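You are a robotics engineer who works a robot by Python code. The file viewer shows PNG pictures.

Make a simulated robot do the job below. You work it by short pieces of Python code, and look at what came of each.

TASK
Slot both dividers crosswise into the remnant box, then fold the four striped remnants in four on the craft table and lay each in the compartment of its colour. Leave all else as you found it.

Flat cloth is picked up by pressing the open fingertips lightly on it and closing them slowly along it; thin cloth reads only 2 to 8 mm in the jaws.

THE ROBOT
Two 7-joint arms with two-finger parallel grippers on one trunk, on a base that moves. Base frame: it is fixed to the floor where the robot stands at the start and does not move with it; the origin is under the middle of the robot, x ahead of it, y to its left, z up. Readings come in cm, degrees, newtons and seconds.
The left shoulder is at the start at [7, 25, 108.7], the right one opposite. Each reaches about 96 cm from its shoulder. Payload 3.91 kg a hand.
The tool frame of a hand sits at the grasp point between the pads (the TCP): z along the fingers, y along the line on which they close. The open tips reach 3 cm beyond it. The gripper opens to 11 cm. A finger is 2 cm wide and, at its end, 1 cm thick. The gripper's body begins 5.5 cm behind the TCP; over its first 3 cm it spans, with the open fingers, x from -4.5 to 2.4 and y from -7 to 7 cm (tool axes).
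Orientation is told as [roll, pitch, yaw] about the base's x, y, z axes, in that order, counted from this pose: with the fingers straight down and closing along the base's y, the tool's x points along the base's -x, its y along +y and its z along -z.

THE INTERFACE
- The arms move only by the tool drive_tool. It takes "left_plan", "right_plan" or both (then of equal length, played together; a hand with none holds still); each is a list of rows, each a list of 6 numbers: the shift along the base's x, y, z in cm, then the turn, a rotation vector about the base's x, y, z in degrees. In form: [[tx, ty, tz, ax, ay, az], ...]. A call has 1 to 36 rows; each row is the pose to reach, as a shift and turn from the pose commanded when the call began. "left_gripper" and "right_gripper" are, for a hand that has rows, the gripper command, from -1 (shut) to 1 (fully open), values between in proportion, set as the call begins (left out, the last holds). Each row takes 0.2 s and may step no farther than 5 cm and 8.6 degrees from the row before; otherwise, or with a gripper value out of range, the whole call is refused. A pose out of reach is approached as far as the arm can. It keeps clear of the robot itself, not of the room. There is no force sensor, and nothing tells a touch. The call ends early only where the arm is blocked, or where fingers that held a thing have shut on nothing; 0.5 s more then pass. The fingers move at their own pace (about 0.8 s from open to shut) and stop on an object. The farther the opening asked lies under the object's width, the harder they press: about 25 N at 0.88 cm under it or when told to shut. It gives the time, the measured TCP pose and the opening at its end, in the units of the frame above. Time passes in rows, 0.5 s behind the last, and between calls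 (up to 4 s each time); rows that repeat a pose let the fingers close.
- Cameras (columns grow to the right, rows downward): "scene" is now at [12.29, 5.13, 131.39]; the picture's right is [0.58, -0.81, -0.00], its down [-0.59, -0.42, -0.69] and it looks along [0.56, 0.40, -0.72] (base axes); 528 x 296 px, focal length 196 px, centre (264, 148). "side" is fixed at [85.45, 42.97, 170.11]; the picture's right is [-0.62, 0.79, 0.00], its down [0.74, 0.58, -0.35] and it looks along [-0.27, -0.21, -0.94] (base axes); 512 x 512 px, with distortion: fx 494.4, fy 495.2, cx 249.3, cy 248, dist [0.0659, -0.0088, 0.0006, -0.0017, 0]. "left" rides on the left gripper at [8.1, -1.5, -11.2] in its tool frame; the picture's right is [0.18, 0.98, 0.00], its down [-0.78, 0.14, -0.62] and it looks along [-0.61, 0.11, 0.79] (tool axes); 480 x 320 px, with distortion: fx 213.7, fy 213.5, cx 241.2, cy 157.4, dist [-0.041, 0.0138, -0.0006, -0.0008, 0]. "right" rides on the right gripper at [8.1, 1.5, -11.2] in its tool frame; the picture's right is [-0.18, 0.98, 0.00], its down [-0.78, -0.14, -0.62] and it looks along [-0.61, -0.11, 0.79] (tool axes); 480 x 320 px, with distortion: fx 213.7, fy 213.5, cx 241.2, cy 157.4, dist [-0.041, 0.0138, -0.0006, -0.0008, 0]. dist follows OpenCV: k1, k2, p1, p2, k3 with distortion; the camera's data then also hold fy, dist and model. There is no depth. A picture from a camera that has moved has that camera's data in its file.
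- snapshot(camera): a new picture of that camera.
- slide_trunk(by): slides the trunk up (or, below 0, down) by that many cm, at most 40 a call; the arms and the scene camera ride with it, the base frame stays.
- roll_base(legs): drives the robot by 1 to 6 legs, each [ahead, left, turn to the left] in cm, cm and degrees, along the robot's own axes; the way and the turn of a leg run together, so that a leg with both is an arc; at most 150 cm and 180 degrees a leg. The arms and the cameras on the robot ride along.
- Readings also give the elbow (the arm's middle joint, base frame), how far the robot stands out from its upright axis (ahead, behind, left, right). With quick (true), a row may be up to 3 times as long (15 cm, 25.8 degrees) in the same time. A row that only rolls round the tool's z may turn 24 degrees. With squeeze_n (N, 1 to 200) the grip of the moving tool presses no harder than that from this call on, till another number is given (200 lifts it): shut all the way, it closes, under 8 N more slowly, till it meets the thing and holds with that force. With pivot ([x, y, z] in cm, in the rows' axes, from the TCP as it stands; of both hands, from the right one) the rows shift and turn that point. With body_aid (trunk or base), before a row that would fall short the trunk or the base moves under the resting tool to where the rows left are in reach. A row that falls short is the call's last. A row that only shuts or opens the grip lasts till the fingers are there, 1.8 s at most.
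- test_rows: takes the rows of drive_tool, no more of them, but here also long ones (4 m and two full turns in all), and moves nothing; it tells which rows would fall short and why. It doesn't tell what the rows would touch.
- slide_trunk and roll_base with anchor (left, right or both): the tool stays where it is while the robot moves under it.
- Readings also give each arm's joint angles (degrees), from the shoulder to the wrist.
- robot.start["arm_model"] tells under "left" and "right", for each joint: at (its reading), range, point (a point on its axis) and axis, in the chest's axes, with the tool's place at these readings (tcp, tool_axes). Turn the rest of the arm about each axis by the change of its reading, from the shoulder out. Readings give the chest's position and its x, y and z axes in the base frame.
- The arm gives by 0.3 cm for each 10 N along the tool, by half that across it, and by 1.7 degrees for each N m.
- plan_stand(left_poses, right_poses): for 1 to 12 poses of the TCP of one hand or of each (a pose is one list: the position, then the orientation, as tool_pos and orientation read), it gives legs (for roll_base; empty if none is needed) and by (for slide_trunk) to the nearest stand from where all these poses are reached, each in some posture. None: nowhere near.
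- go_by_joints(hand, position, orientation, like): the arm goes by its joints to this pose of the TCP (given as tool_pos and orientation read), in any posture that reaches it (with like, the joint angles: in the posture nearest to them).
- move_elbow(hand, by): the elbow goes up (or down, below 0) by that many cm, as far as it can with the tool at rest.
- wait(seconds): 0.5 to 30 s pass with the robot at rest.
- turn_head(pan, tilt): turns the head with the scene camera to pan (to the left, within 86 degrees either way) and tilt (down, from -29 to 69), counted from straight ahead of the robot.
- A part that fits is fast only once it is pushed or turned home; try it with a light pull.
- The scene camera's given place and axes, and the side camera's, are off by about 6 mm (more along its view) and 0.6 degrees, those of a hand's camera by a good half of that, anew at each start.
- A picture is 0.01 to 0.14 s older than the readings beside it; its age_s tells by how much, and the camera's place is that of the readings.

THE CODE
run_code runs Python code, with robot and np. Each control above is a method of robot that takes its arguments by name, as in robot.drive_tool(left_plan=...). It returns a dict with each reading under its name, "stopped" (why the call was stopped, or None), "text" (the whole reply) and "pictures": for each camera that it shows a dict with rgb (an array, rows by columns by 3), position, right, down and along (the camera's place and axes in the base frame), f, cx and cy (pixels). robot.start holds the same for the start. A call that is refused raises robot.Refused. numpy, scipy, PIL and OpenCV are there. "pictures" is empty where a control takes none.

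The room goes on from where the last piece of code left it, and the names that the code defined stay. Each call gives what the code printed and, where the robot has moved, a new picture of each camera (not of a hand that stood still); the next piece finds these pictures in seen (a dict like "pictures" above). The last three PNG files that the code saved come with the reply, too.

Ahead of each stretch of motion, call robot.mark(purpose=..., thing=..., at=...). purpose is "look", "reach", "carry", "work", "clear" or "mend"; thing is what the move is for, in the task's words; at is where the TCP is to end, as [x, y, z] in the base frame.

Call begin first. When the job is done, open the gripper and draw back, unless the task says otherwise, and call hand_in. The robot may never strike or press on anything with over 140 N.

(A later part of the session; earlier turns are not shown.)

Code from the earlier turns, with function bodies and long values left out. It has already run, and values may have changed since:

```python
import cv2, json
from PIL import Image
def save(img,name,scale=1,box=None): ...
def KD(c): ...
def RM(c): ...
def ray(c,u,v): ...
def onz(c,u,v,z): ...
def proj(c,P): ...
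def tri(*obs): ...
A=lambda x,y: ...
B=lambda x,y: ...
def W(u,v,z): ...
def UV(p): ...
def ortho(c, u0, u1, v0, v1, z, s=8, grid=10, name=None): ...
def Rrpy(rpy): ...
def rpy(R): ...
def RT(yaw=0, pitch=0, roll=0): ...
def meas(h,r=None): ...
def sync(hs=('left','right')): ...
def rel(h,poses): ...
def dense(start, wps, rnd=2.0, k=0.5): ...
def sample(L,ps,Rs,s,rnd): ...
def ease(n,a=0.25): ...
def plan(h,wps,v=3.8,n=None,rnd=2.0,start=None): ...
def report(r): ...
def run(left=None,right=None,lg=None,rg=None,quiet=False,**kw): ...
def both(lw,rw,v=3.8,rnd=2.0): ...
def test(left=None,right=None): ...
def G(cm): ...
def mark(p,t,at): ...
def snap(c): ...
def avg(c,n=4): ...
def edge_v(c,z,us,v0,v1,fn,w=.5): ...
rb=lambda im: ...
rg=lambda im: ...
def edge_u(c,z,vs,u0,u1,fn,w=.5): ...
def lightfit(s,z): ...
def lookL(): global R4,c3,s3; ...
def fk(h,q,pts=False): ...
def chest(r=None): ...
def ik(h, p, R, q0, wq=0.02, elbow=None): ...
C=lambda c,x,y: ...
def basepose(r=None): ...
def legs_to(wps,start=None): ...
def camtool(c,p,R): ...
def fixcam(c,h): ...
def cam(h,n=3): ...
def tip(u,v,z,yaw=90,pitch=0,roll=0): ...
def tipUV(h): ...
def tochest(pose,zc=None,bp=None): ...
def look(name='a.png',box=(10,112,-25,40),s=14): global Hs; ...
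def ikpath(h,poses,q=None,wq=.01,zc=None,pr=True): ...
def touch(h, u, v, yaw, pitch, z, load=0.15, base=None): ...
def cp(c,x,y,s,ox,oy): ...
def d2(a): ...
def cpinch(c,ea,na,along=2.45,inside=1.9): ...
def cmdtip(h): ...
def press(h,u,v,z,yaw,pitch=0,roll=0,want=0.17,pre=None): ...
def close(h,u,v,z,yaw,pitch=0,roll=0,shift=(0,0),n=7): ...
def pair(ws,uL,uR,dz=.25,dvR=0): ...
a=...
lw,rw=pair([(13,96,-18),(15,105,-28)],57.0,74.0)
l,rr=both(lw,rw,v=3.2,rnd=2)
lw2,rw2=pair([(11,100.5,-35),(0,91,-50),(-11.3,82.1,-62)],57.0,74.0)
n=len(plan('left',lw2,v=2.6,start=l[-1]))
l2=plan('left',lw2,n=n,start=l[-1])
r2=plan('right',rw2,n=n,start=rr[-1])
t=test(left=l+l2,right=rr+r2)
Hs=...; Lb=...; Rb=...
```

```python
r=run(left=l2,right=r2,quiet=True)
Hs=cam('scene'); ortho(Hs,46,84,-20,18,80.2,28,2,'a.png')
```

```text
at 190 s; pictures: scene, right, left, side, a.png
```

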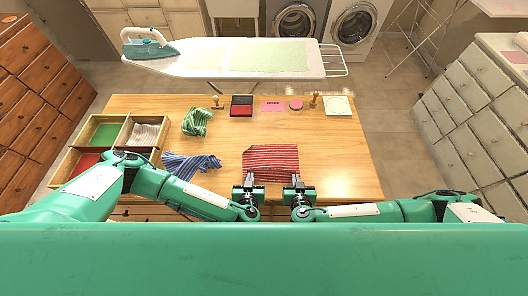

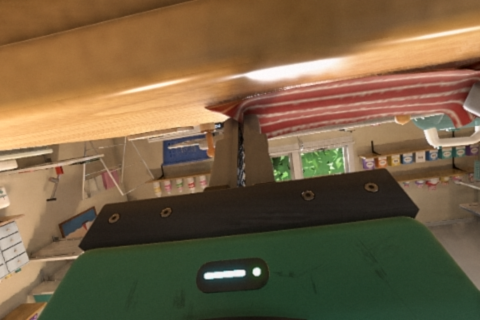

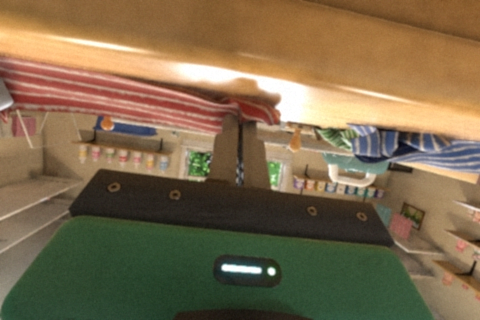

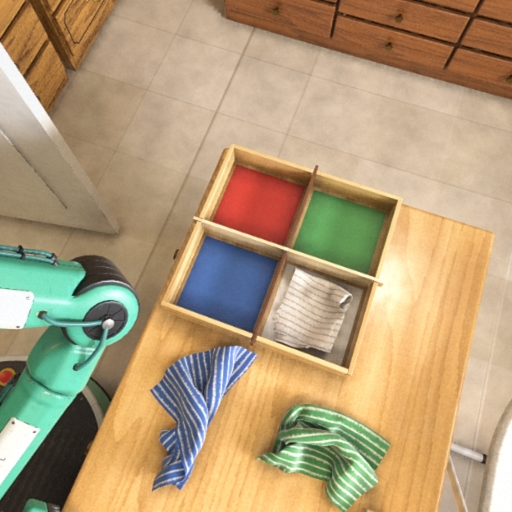

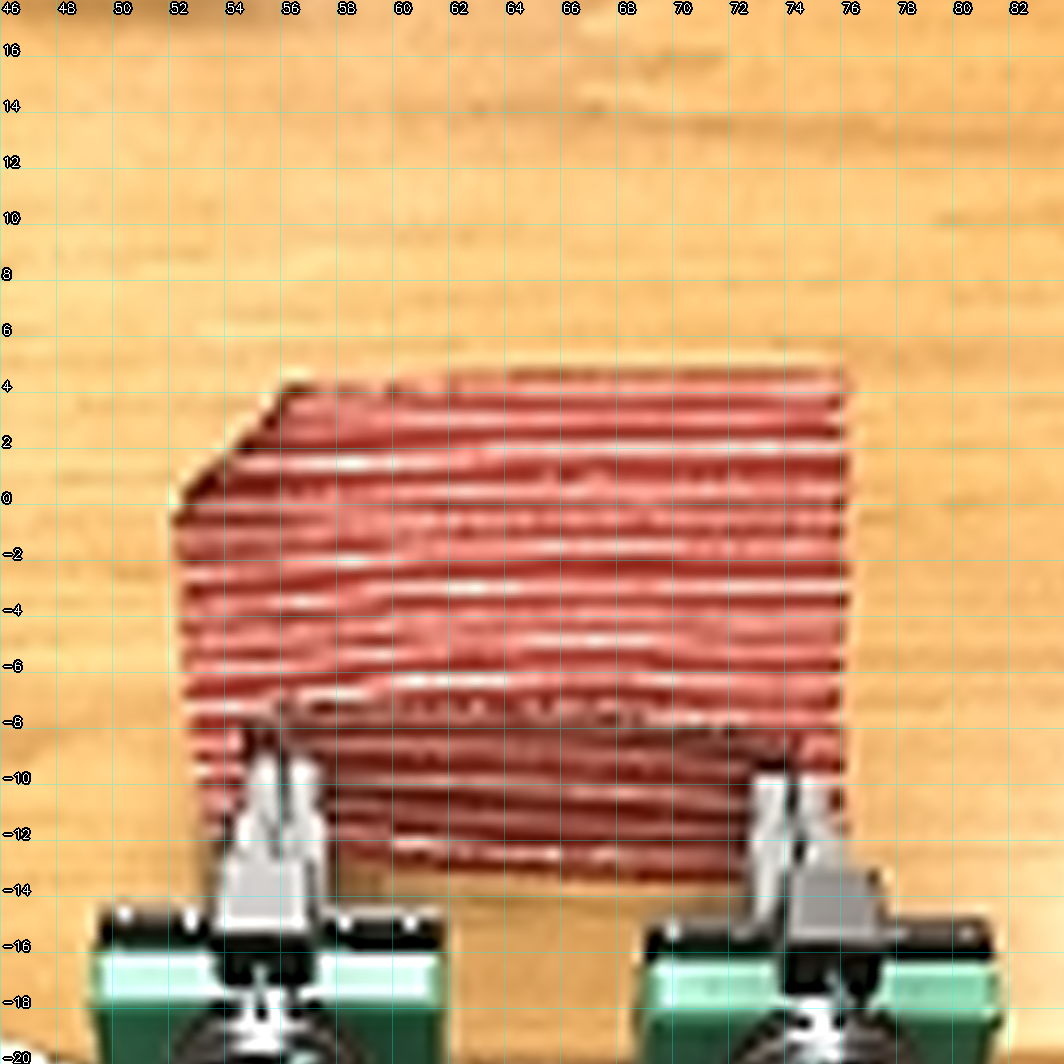

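```python
lw,rw=pair([(-10.5,85.5,-42),(-6.5,88.5,-15)],57.0,74.0)
l,rr=both(lw,rw,v=3.2,rnd=2)
mark('work','red remnant',tip(57,2,81,90,10)[0])
r=run(left=l,right=rr)
Lb=cam('left',5);Rb=cam('right');Hs=cam('scene')
save(Lb['rgb'],'a.png',5,(120,60,380,220)); save(Rb['rgb'],'b.png',5,(120,60,380,220)); ortho(Hs,46,84,-20,18,80.2,28,2,'c.png')
```

```text
left UV [57.02 -7.33 91.52] rpy [ -0.1 -15.1 107.8] open 0.2 err [ 0.03 -0.05  0.12] J [61.5, 27.0, -93.4, 111.6, 44.9, -83.8, 88.0]
right UV [73.89 -7.31 91.64] rpy [  0.4 -15.1 107.6] open 0.22 err [-0.09 -0.06 -0.01] J [50.4, 37.6, -80.3, 116.8, 40.8, -86.3, 77.4]
stopped: None t 191.8 base [132.7, -5.0, 108.1] chest [132.7, -4.36, 131.92]
at 192 s; pictures: scene, right, left, side, a.png, b.png, c.png
```

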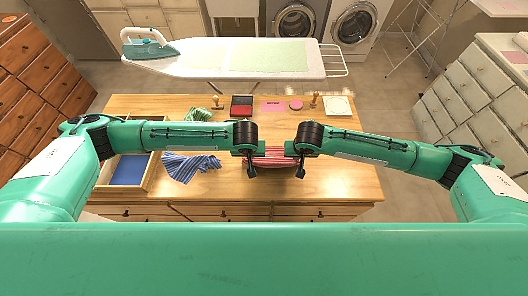

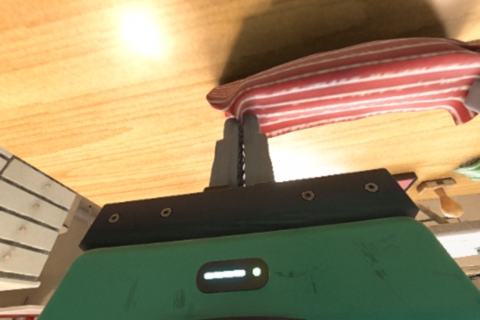

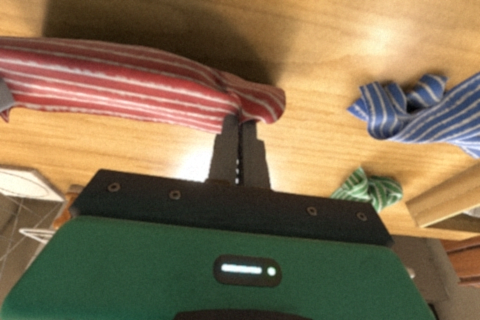

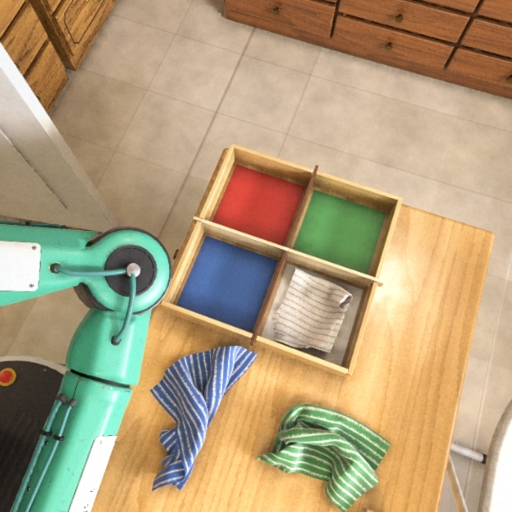

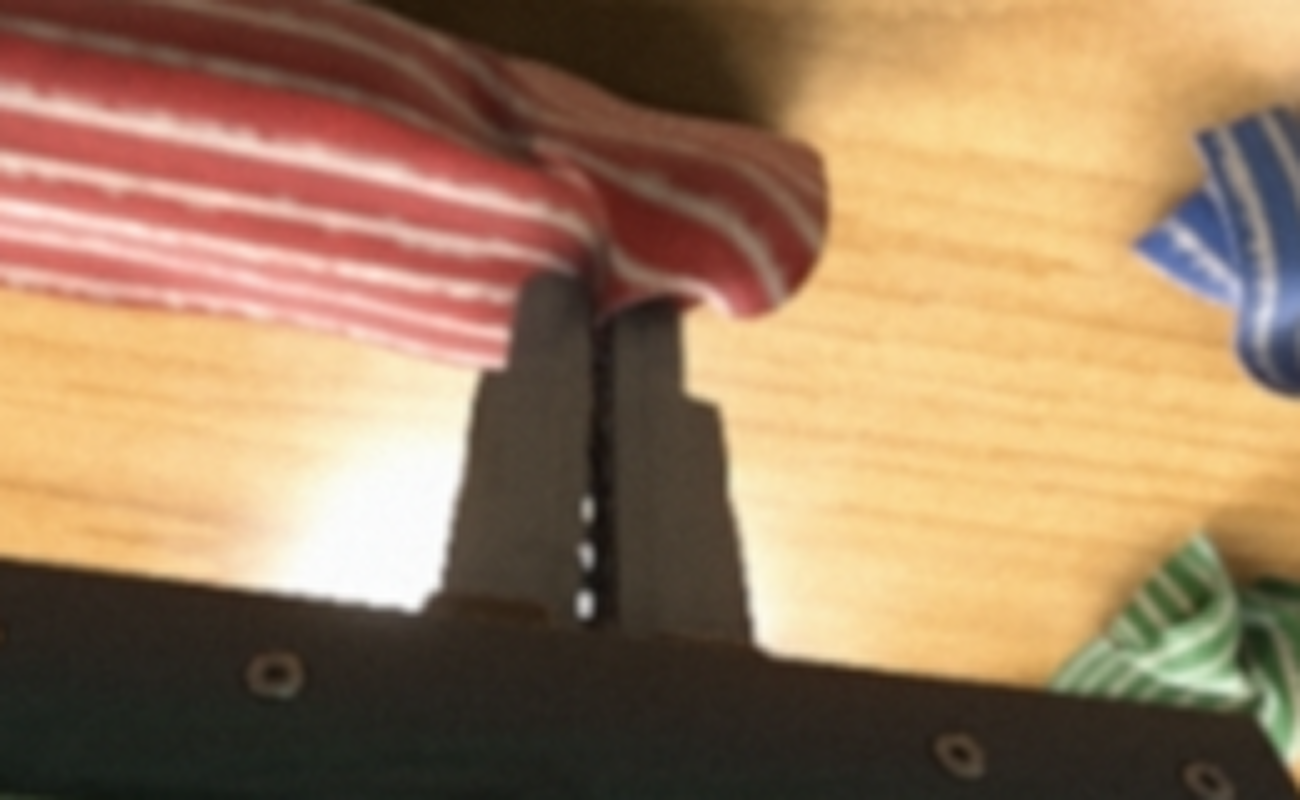

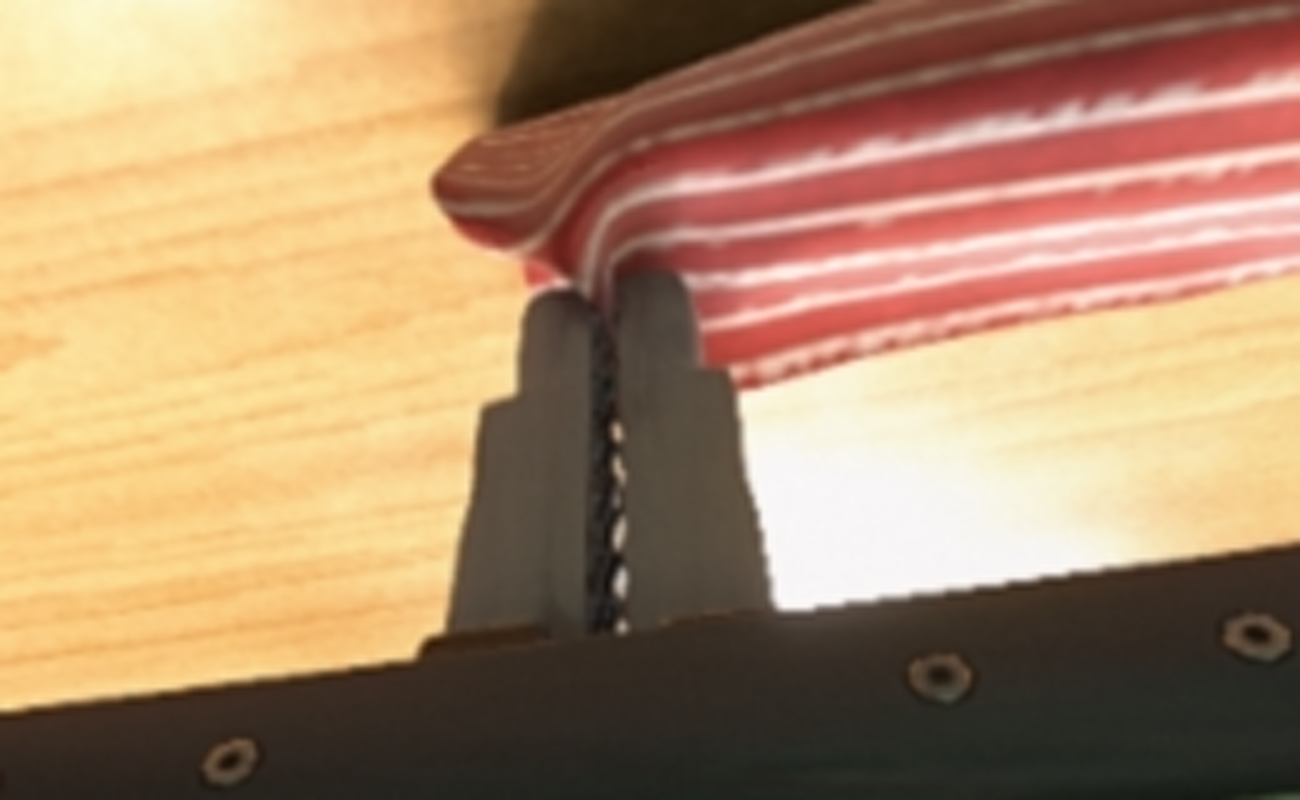

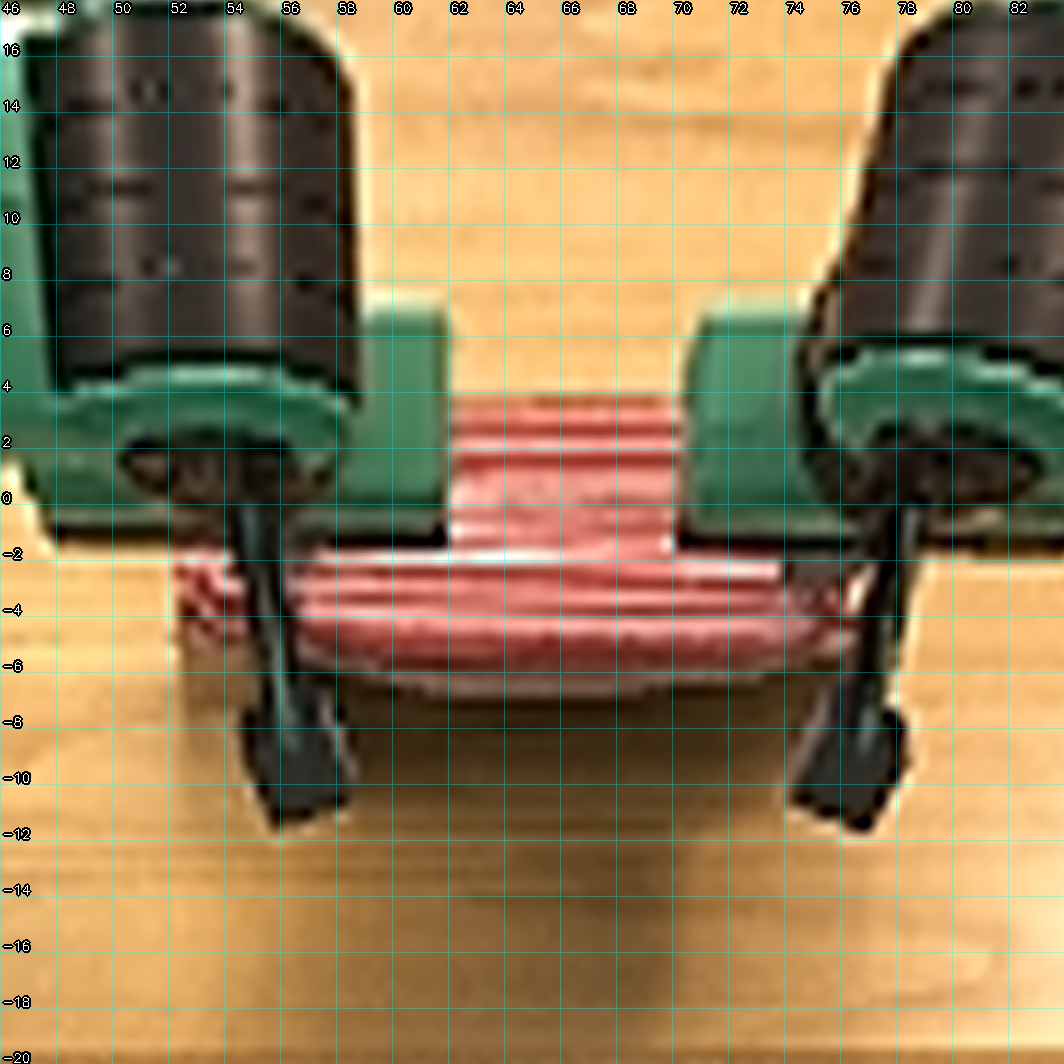

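```python
import inspect
print(tipUV('left'), tipUV('right'))
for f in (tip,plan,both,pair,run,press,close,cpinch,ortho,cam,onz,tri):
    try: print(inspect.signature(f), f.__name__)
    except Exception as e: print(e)
cs=cam('scene'); cl=cam('left'); cr=cam('right')
save(cs['rgb'],'a.png',2)
save(cl['rgb'],'b.png',2)
save(cr['rgb'],'c.png',2)
```

```text
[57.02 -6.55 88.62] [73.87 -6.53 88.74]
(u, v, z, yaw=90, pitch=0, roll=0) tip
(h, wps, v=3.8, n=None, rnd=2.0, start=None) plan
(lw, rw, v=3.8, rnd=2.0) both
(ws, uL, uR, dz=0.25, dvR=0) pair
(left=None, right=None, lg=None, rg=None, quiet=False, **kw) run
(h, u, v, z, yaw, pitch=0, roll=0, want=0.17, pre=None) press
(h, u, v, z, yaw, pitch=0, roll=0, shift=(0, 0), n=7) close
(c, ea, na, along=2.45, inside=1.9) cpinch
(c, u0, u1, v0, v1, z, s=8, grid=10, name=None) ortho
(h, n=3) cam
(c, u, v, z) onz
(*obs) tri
at 192 s; pictures: a.png, b.png, c.png
```

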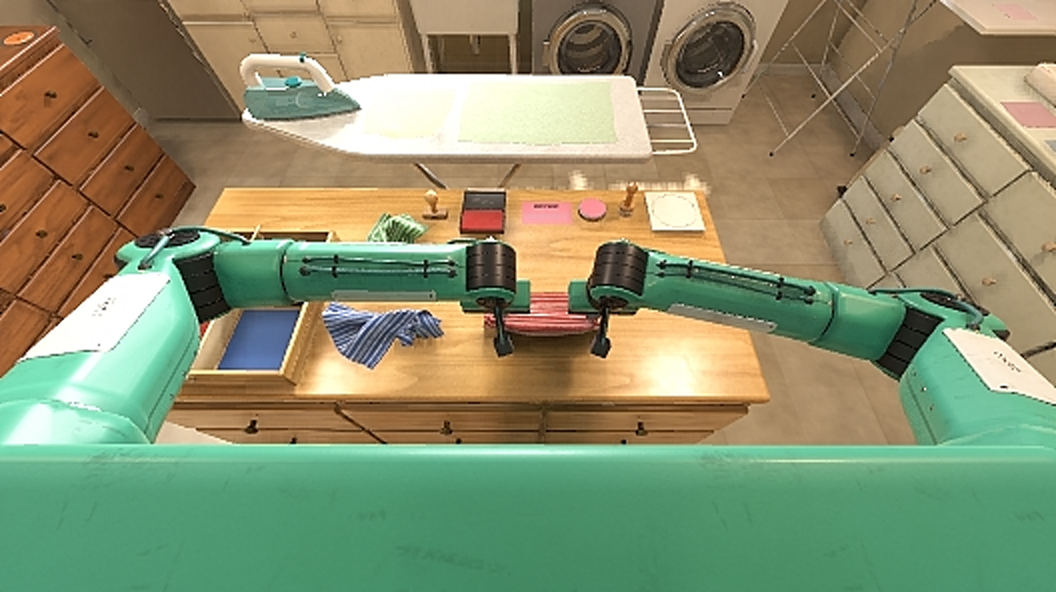

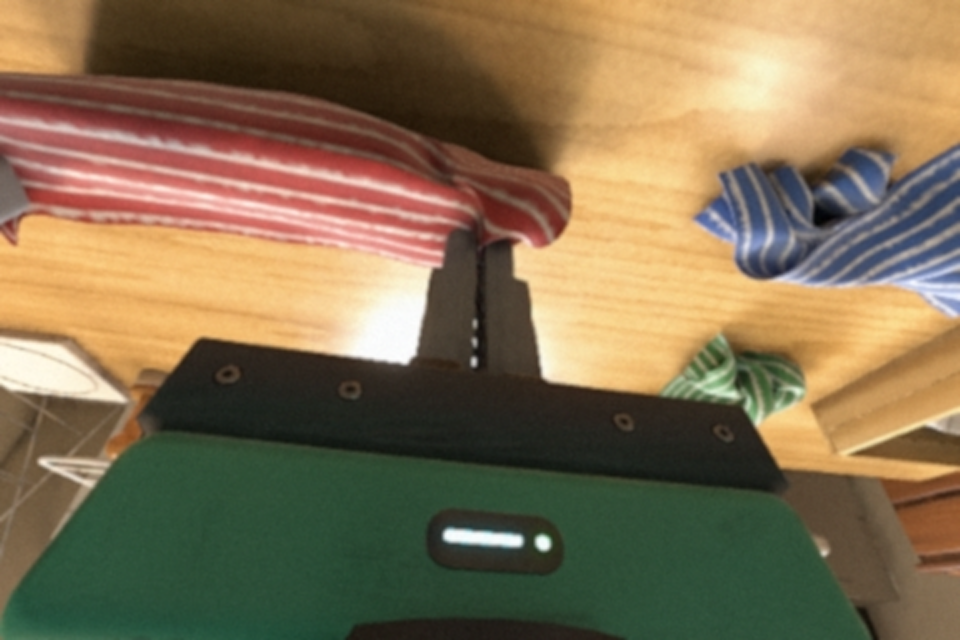

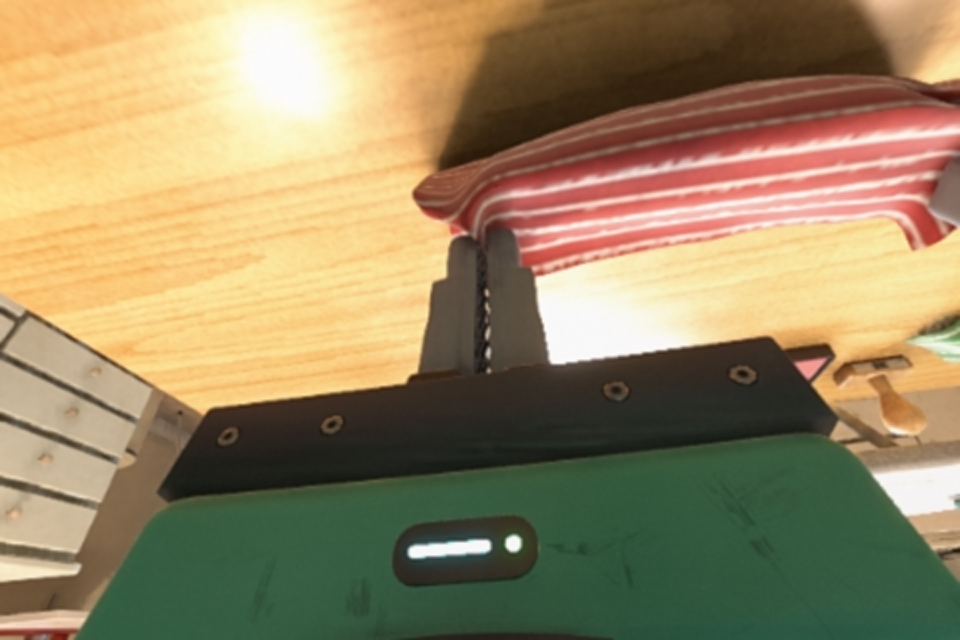

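```python
import cv2
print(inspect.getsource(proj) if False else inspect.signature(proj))
def draw(c,lines,name,sc=2):
    im=cv2.resize(np.ascontiguousarray(c['rgb']).astype(np.uint8),None,fx=sc,fy=sc,interpolation=cv2.INTER_CUBIC)
    for (a_,b_,col) in lines:
        pts=[proj(c,W(*(np.array(a_)*(1-s)+np.array(b_)*s))) for s in np.linspace(0,1,12)]
        for p in pts:
            cv2.circle(im,(int(p[0]*sc+sc/2),int(p[1]*sc+sc/2)),2,col,-1)
    from PIL import Image
    Image.fromarray(im).save(name)
L=[((52.3,3.9,80.1),(77,3.9,80.1),(0,0,255)),((52.3,-8.5,80.1),(77,-8.5,80.1),(0,255,0))]
draw(cl,L,'a.png');draw(cr,L,'b.png')
ortho(cs,45,85,-20,20,80.1,20,5,'c.png')
```

```text
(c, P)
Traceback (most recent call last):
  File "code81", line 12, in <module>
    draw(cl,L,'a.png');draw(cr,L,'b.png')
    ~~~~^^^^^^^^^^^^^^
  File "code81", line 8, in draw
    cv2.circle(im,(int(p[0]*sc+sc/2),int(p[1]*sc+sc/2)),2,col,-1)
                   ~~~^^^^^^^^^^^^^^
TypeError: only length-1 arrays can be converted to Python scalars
at 192 s; pictures: none, as the robot has not moved
```

```python
print(proj(cl,W(60,3.9,80.1)))
def pj(c,u,v,z):
    return np.array(proj(c,W(u,v,z)),float).reshape(-1)[:2]
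def draw(c,lines,name,sc=2):
    im=cv2.resize(np.ascontiguousarray(c['rgb']).astype(np.uint8),None,fx=sc,fy=sc,interpolation=cv2.INTER_CUBIC)
    for (a_,b_,col) in lines:
        pts=[pj(c,*(np.array(a_)*(1-s)+np.array(b_)*s)) for s in np.linspace(0,1,12)]
        for p in pts:
            if np.all(np.abs(p)<3000): cv2.circle(im,(int(p[0]*sc+sc/2),int(p[1]*sc+sc/2)),2,col,-1)
    from PIL import Image
    Image.fromarray(im).save(name)
draw(cl,L,'a.png');draw(cr,L,'b.png')
ortho(cs,45,85,-20,20,80.1,20,5,'c.png')
```

```text
[[208.07 134.51]]
at 192 s; pictures: a.png, b.png, c.png
```

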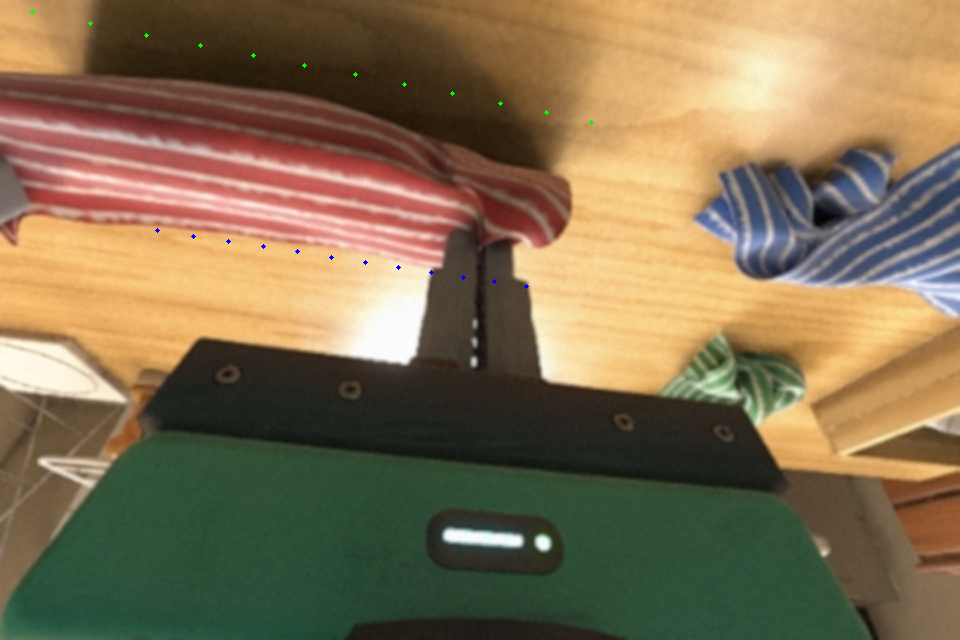

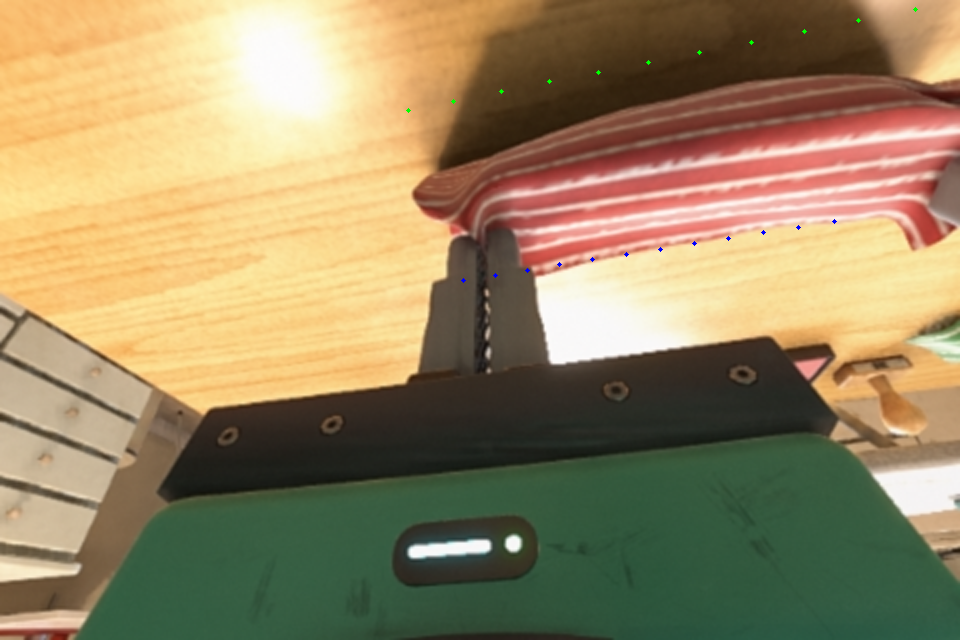

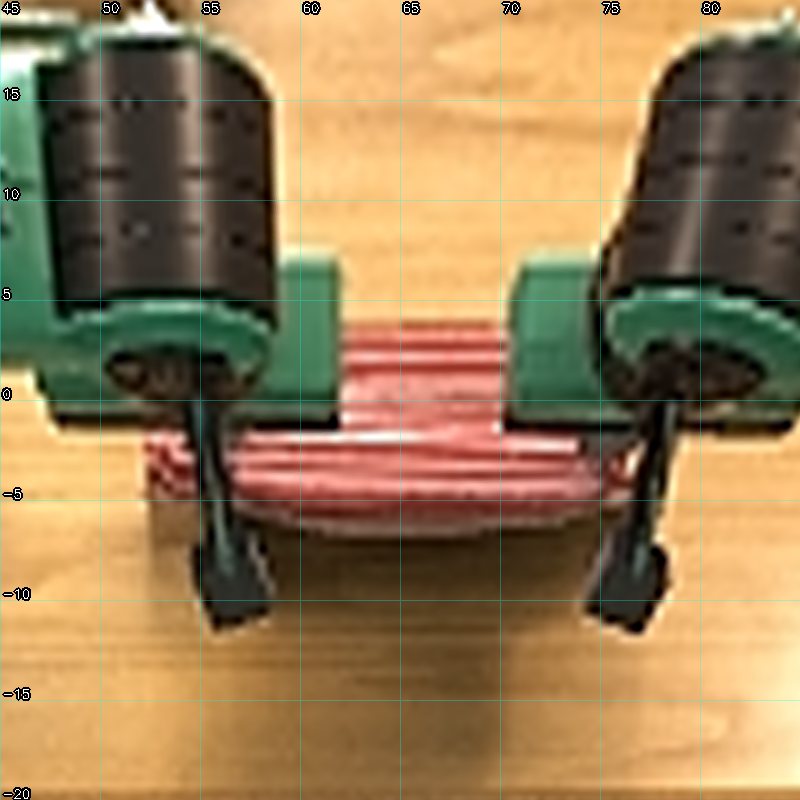

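```python
print(cmdtip('left'),cmdtip('right'))
mark('work','red remnant',W(57,1.0,86.3))
l,rr=pair([(-2.5,87.3,-10),(1.1,83.3,-2)],57.0,74.0)
r=run(left=l,right=rr)
print(tipUV('left'), tipUV('right'))
cs=cam('scene'); cl=cam('left'); cr=cam('right')
draw(cl,L,'a.png');draw(cr,L,'b.png')
ortho(cs,45,85,-20,20,80.1,20,5,'c.png')
```

```text
[57.  -6.5 88.5] [74.   -6.5  88.75]
Traceback (most recent call last):
  File "code83", line 4, in <module>
    r=run(left=l,right=rr)
  File "code6", line 56, in run
    r=robot.drive_tool(**a); S['last']=r
Refused: row 2 steps farther than a row can; nothing moved
at 192 s; pictures: scene, side
```

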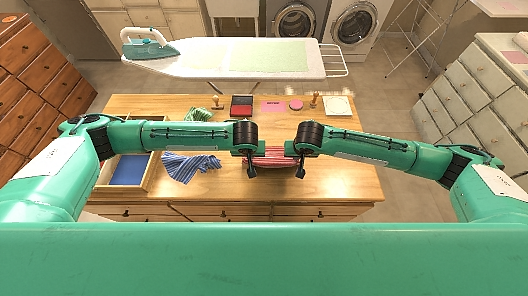

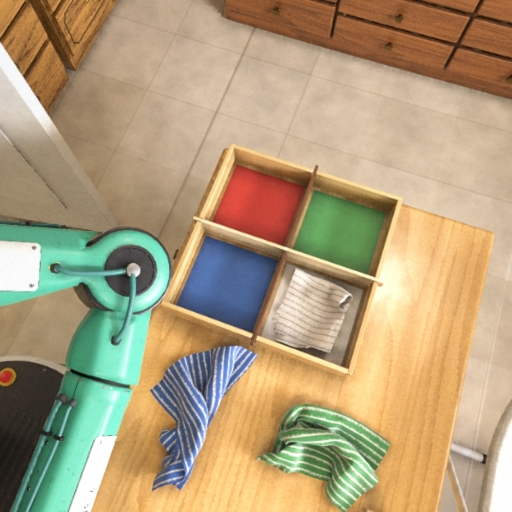

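```python
x=pair([(-2.5,87.3,-10),(1.1,83.3,-2)],57.0,74.0)
print(len(x),len(x[0]))
l,rr=both(*x,v=2.2)
print(len(l),len(rr))
r=run(left=l,right=rr)
print(tipUV('left'), tipUV('right'))
cs=cam('scene'); cl=cam('left'); cr=cam('right')
draw(cl,L,'a.png');draw(cr,L,'b.png')
ortho(cs,45,85,-20,20,80.1,20,5,'c.png')
```

```text
2 2
6 6
left UV [57.06  0.97 86.37] rpy [  0.   -2.1 108. ] open 0.2 err [ 0.06 -0.    0.07] J [61.6, 21.0, -90.1, 86.8, 61.6, -77.8, 68.7]
right UV [73.88  1.05 86.46] rpy [  0.4  -1.8 107.7] open 0.22 err [-0.13  0.01 -0.09] J [52.7, 29.9, -77.2, 91.8, 56.3, -82.7, 60.5]
stopped: None t 193.8 base [132.7, -5.0, 108.1] chest [132.67, -4.31, 131.82]
[57.06  1.08 83.37] [73.86  1.14 83.46]
at 194 s; pictures: scene, right, left, side, a.png, b.png, c.png
```

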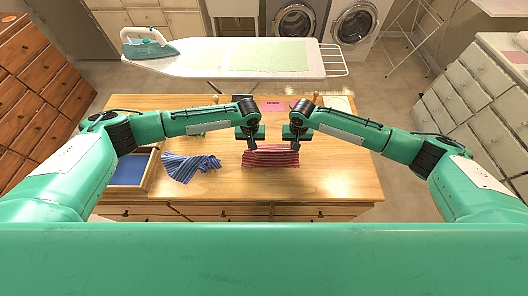

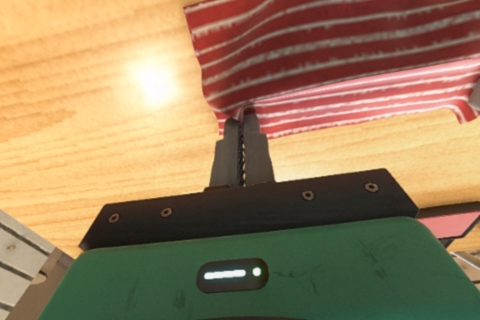

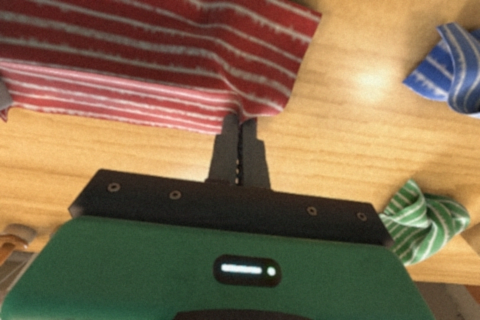

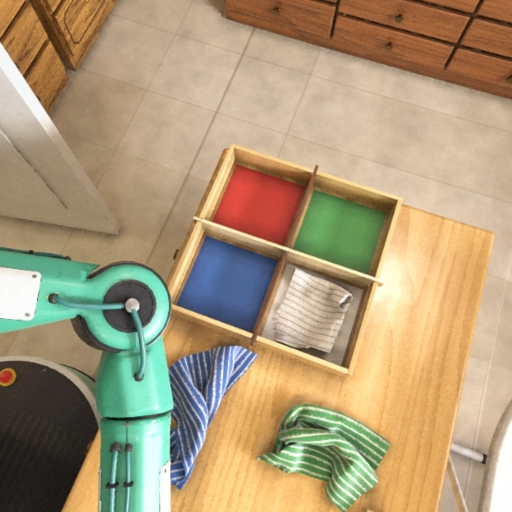

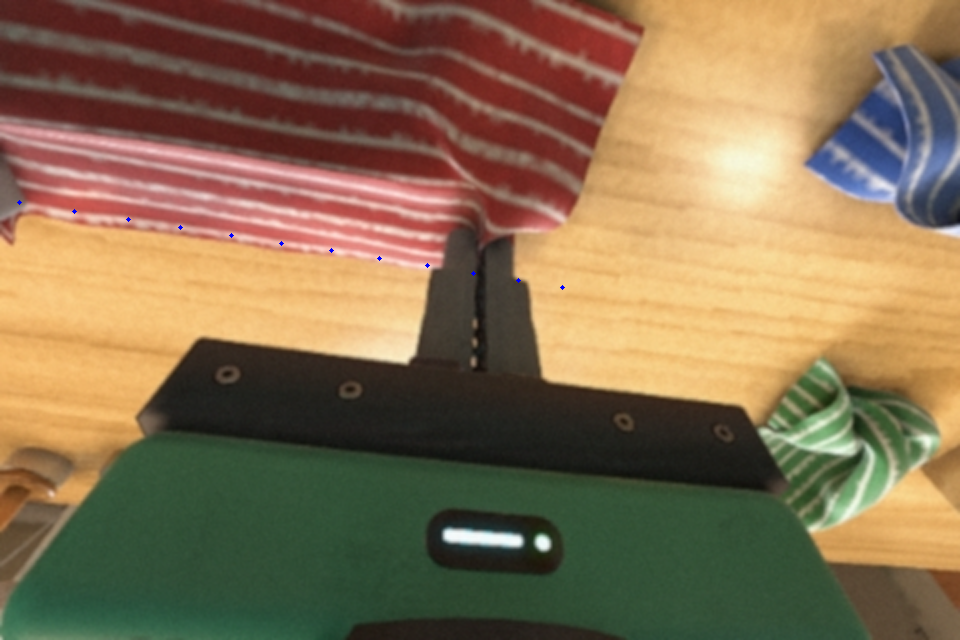

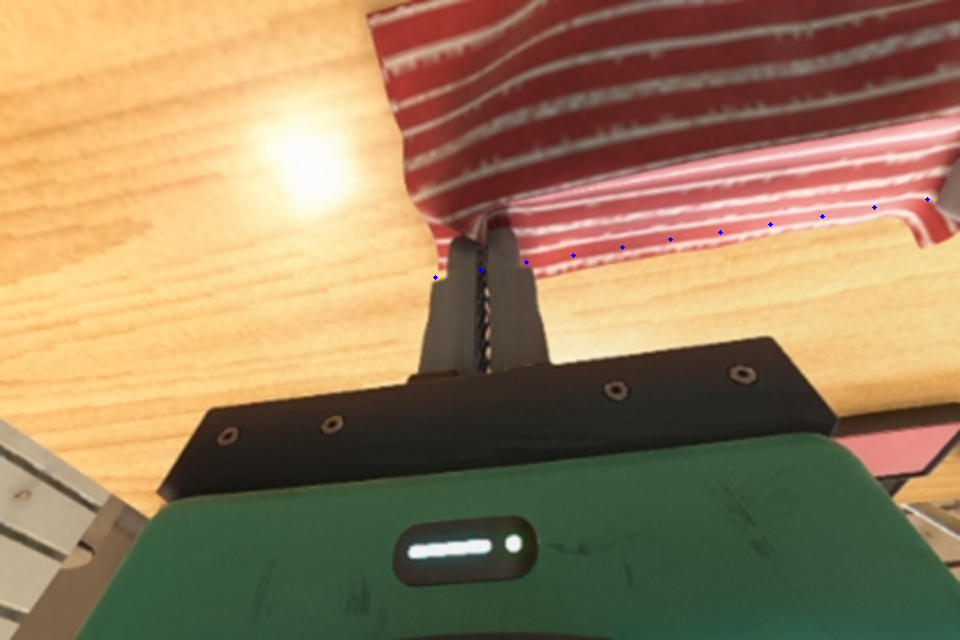

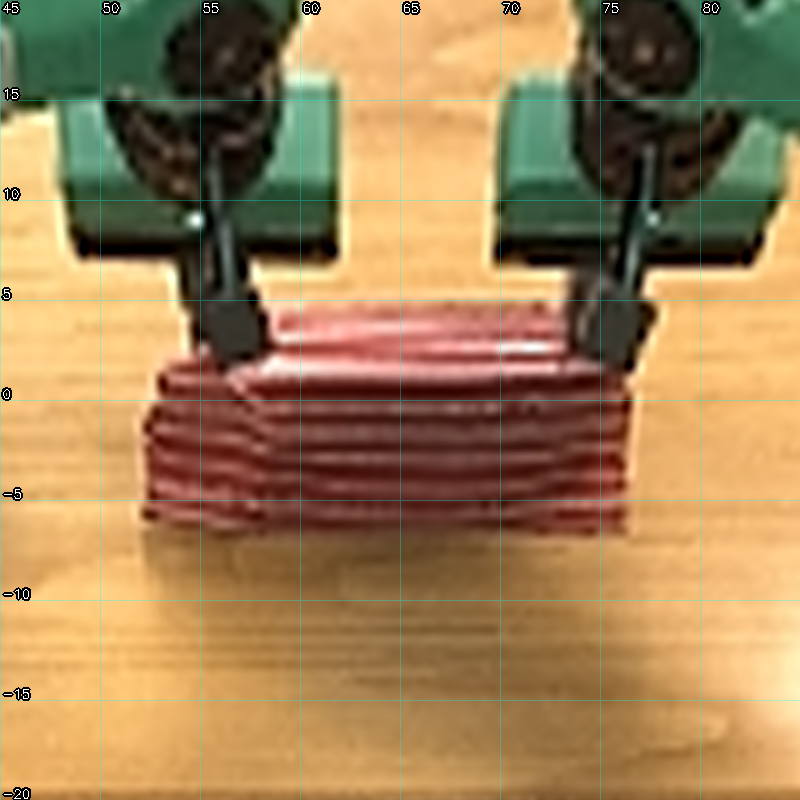

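```python
def oz(c,x,y,z):
    p=np.array(onz(c,x,y,z)).reshape(-1)
    return p
print(oz(cl,110,121,82), UV(oz(cl,110,121,82)))
for z in (80.1,81,82,83,84):
    print(z,'L',oz(cl,220/2-.25,241/2-.25,z).round(2),'R',oz(cr,700/2-.25,246/2-.25,z).round(2),'S',oz(cs,*pj(cs,65,4.85,80.1),z).round(2))
print('crease', oz(cl,643/2,27/2,80.6).round(2), oz(cr,368/2,15/2,80.6).round(2))
save(cs['rgb'],'a.png',8,(230,130,310,180))
```

```text
[120.15  52.64  82.  ] [67.46  3.06 82.  ]
80.1 L [120.84  54.17  80.1 ] R [116.74  53.07  80.1 ] S [117.26  53.59  80.1 ]
81 L [120.52  53.41  81.  ] R [117.34  52.61  81.  ] S [117.4   53.02  81.  ]
82 L [120.18  52.57  82.  ] R [118.01  52.1   82.  ] S [117.56  52.39  82.  ]
83 L [119.83  51.73  83.  ] R [118.68  51.59  83.  ] S [117.72  51.75  83.  ]
84 L [119.48  50.89  84.  ] R [119.35  51.08  84.  ] S [117.88  51.12  84.  ]
crease [109.47  38.57  80.6 ] [131.66  45.93  80.6 ]
at 194 s; pictures: a.png
```

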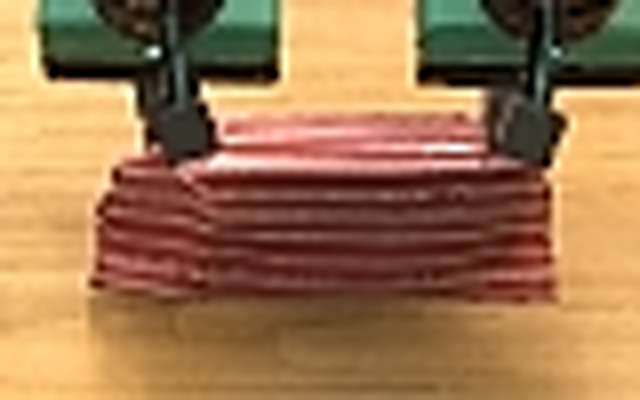

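```python
def oz(c,x,y,z):
    return np.array(UV(np.array(onz(c,x,y,z)).reshape(-1)))
for z in (80.1,81,82,83,84):
    print(z,'L',oz(cl,220/2-.25,241/2-.25,z).round(2),'R',oz(cr,700/2-.25,246/2-.25,z).round(2),'S',oz(cs,*pj(cs,65,4.85,80.1),z).round(2))
print('crease', oz(cl,643/2,27/2,80.6).round(2), oz(cr,368/2,15/2,80.6).round(2))
for z in (80.1,82,83): print(oz(cr,440/2,270/2,z).round(2), oz(cl,566/2,226/2,z).round(2),oz(cr,922/2,246/2,z).round(2))
```

```text
80.1 L [68.59  4.31 80.1 ] R [64.35  4.52 80.1 ] S [65.    4.85 80.1 ]
81 L [68.06  3.68 81.  ] R [64.78  3.89 81.  ] S [64.96  4.27 81.  ]
82 L [67.47  2.99 82.  ] R [65.26  3.2  82.  ] S [64.92  3.61 82.  ]
83 L [66.88  2.3  83.  ] R [65.75  2.51 83.  ] S [64.88  2.96 83.  ]
84 L [66.29  1.6  84.  ] R [66.23  1.82 84.  ] S [64.84  2.31 84.  ]
crease [52.99 -7.07 80.6 ] [76.37 -6.84 80.6 ]
[76.62  3.57 80.1 ] [53.11  0.68 80.1 ] [53.58  6.55 80.1 ]
[76.19  2.36 82.  ] [53.71 -0.24 82.  ] [55.68  5.01 82.  ]
[75.96  1.73 83.  ] [54.02 -0.72 83.  ] [56.79  4.21 83.  ]
at 194 s; pictures: none, as the robot has not moved
```

```python
mark('work','red remnant',W(57,1.1,84.2))
l,rr=both(*pair([(1.1,81.2,4)],57.0,74.0),v=1.2)
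r=run(left=l,right=rr,quiet=True)
mark('clear','red remnant',W(55.4,1.1,84.2))
l,rr=both([tip(55.5,1.1,81.1,90,4)],[tip(75.5,1.1,81.35,90,4)],v=0.6)
print(len(l))
r=run(left=l,right=rr,lg=G(3.4),rg=G(3.4))
cs=cam('scene'); cl=cam('left'); cr=cam('right')
ortho(cs,45,85,-20,20,80.1,20,5,'c.png')
```

```text
3
left UV [55.52  1.32 84.08] rpy [  0.1   4.1 107.8] open 3.39 err [ 0.02  0.02 -0.01] J [60.5, 20.5, -89.9, 80.6, 67.4, -77.6, 62.2]
right UV [75.43  1.29 84.18] rpy [  0.1   4.3 108.1] open 3.43 err [-0.07 -0.04 -0.16] J [51.8, 29.0, -76.8, 85.4, 60.9, -83.4, 54.7]
stopped: None t 196.0 base [132.7, -4.99, 108.1] chest [132.67, -4.31, 132.01]
at 196 s; pictures: scene, right, left, side, c.png
```

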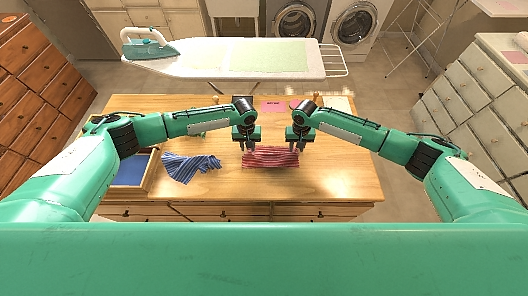

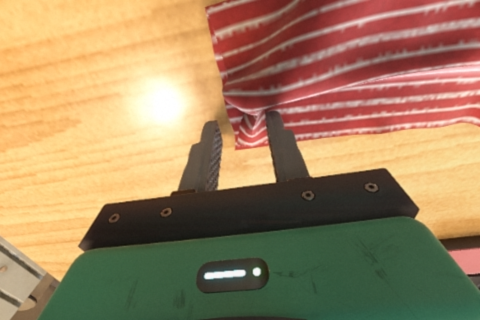

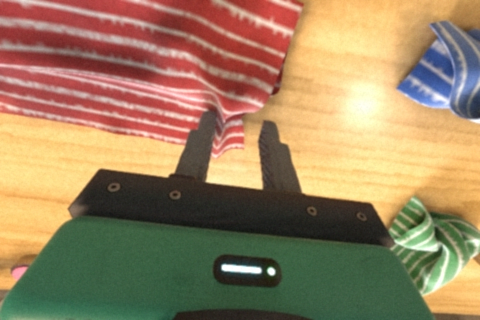

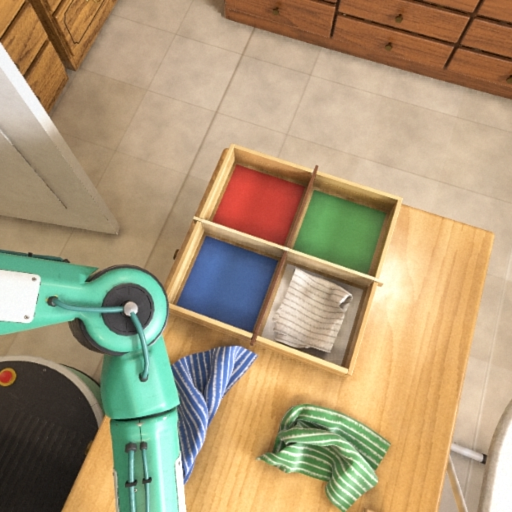

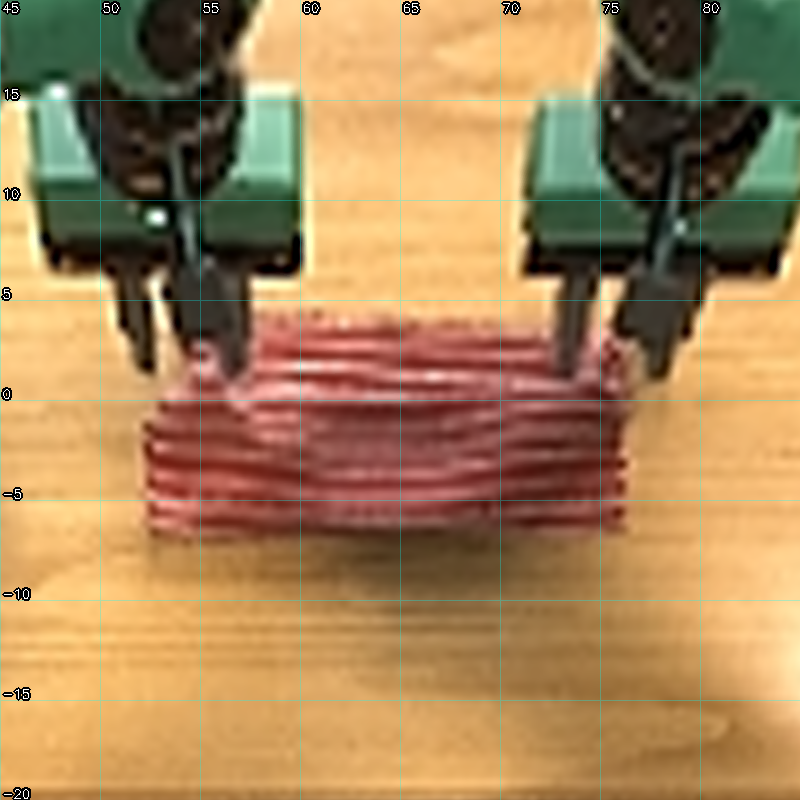

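```python
mark('clear','red remnant',W(55.4,1.1,92))
l,rr=both([tip(55.3,1.3,84,90,4),tip(55.3,1.3,89,90,8)],[tip(75.7,1.3,84,90,4),tip(75.7,1.3,89,90,8)],v=2.5)
r=run(left=l,right=rr)
cs=cam('scene'); cl=cam('left'); cr=cam('right')
ortho(cl,45,85,-15,15,80.3,20,5,'a.png');ortho(cr,45,85,-15,15,80.3,20,5,'b.png')
ortho(cs,45,85,-15,15,80.3,20,5,'c.png')
```

```text
left UV [55.31  1.68 91.98] rpy [  0.1   8.1 107.8] open 3.39 err [ 0.02 -0.03  0.01] J [65.9, 22.2, -86.5, 85.1, 75.2, -86.2, 62.6]
right UV [75.65  1.7  91.82] rpy [  0.1   7.9 107.9] open 3.43 err [-0.04 -0.03 -0.15] J [57.2, 30.5, -74.1, 89.8, 68.5, -92.1, 56.1]
stopped: None t 197.6 base [132.7, -5.0, 108.1] chest [132.65, -4.29, 131.92]
at 198 s; pictures: scene, right, left, side, a.png, b.png, c.png
```

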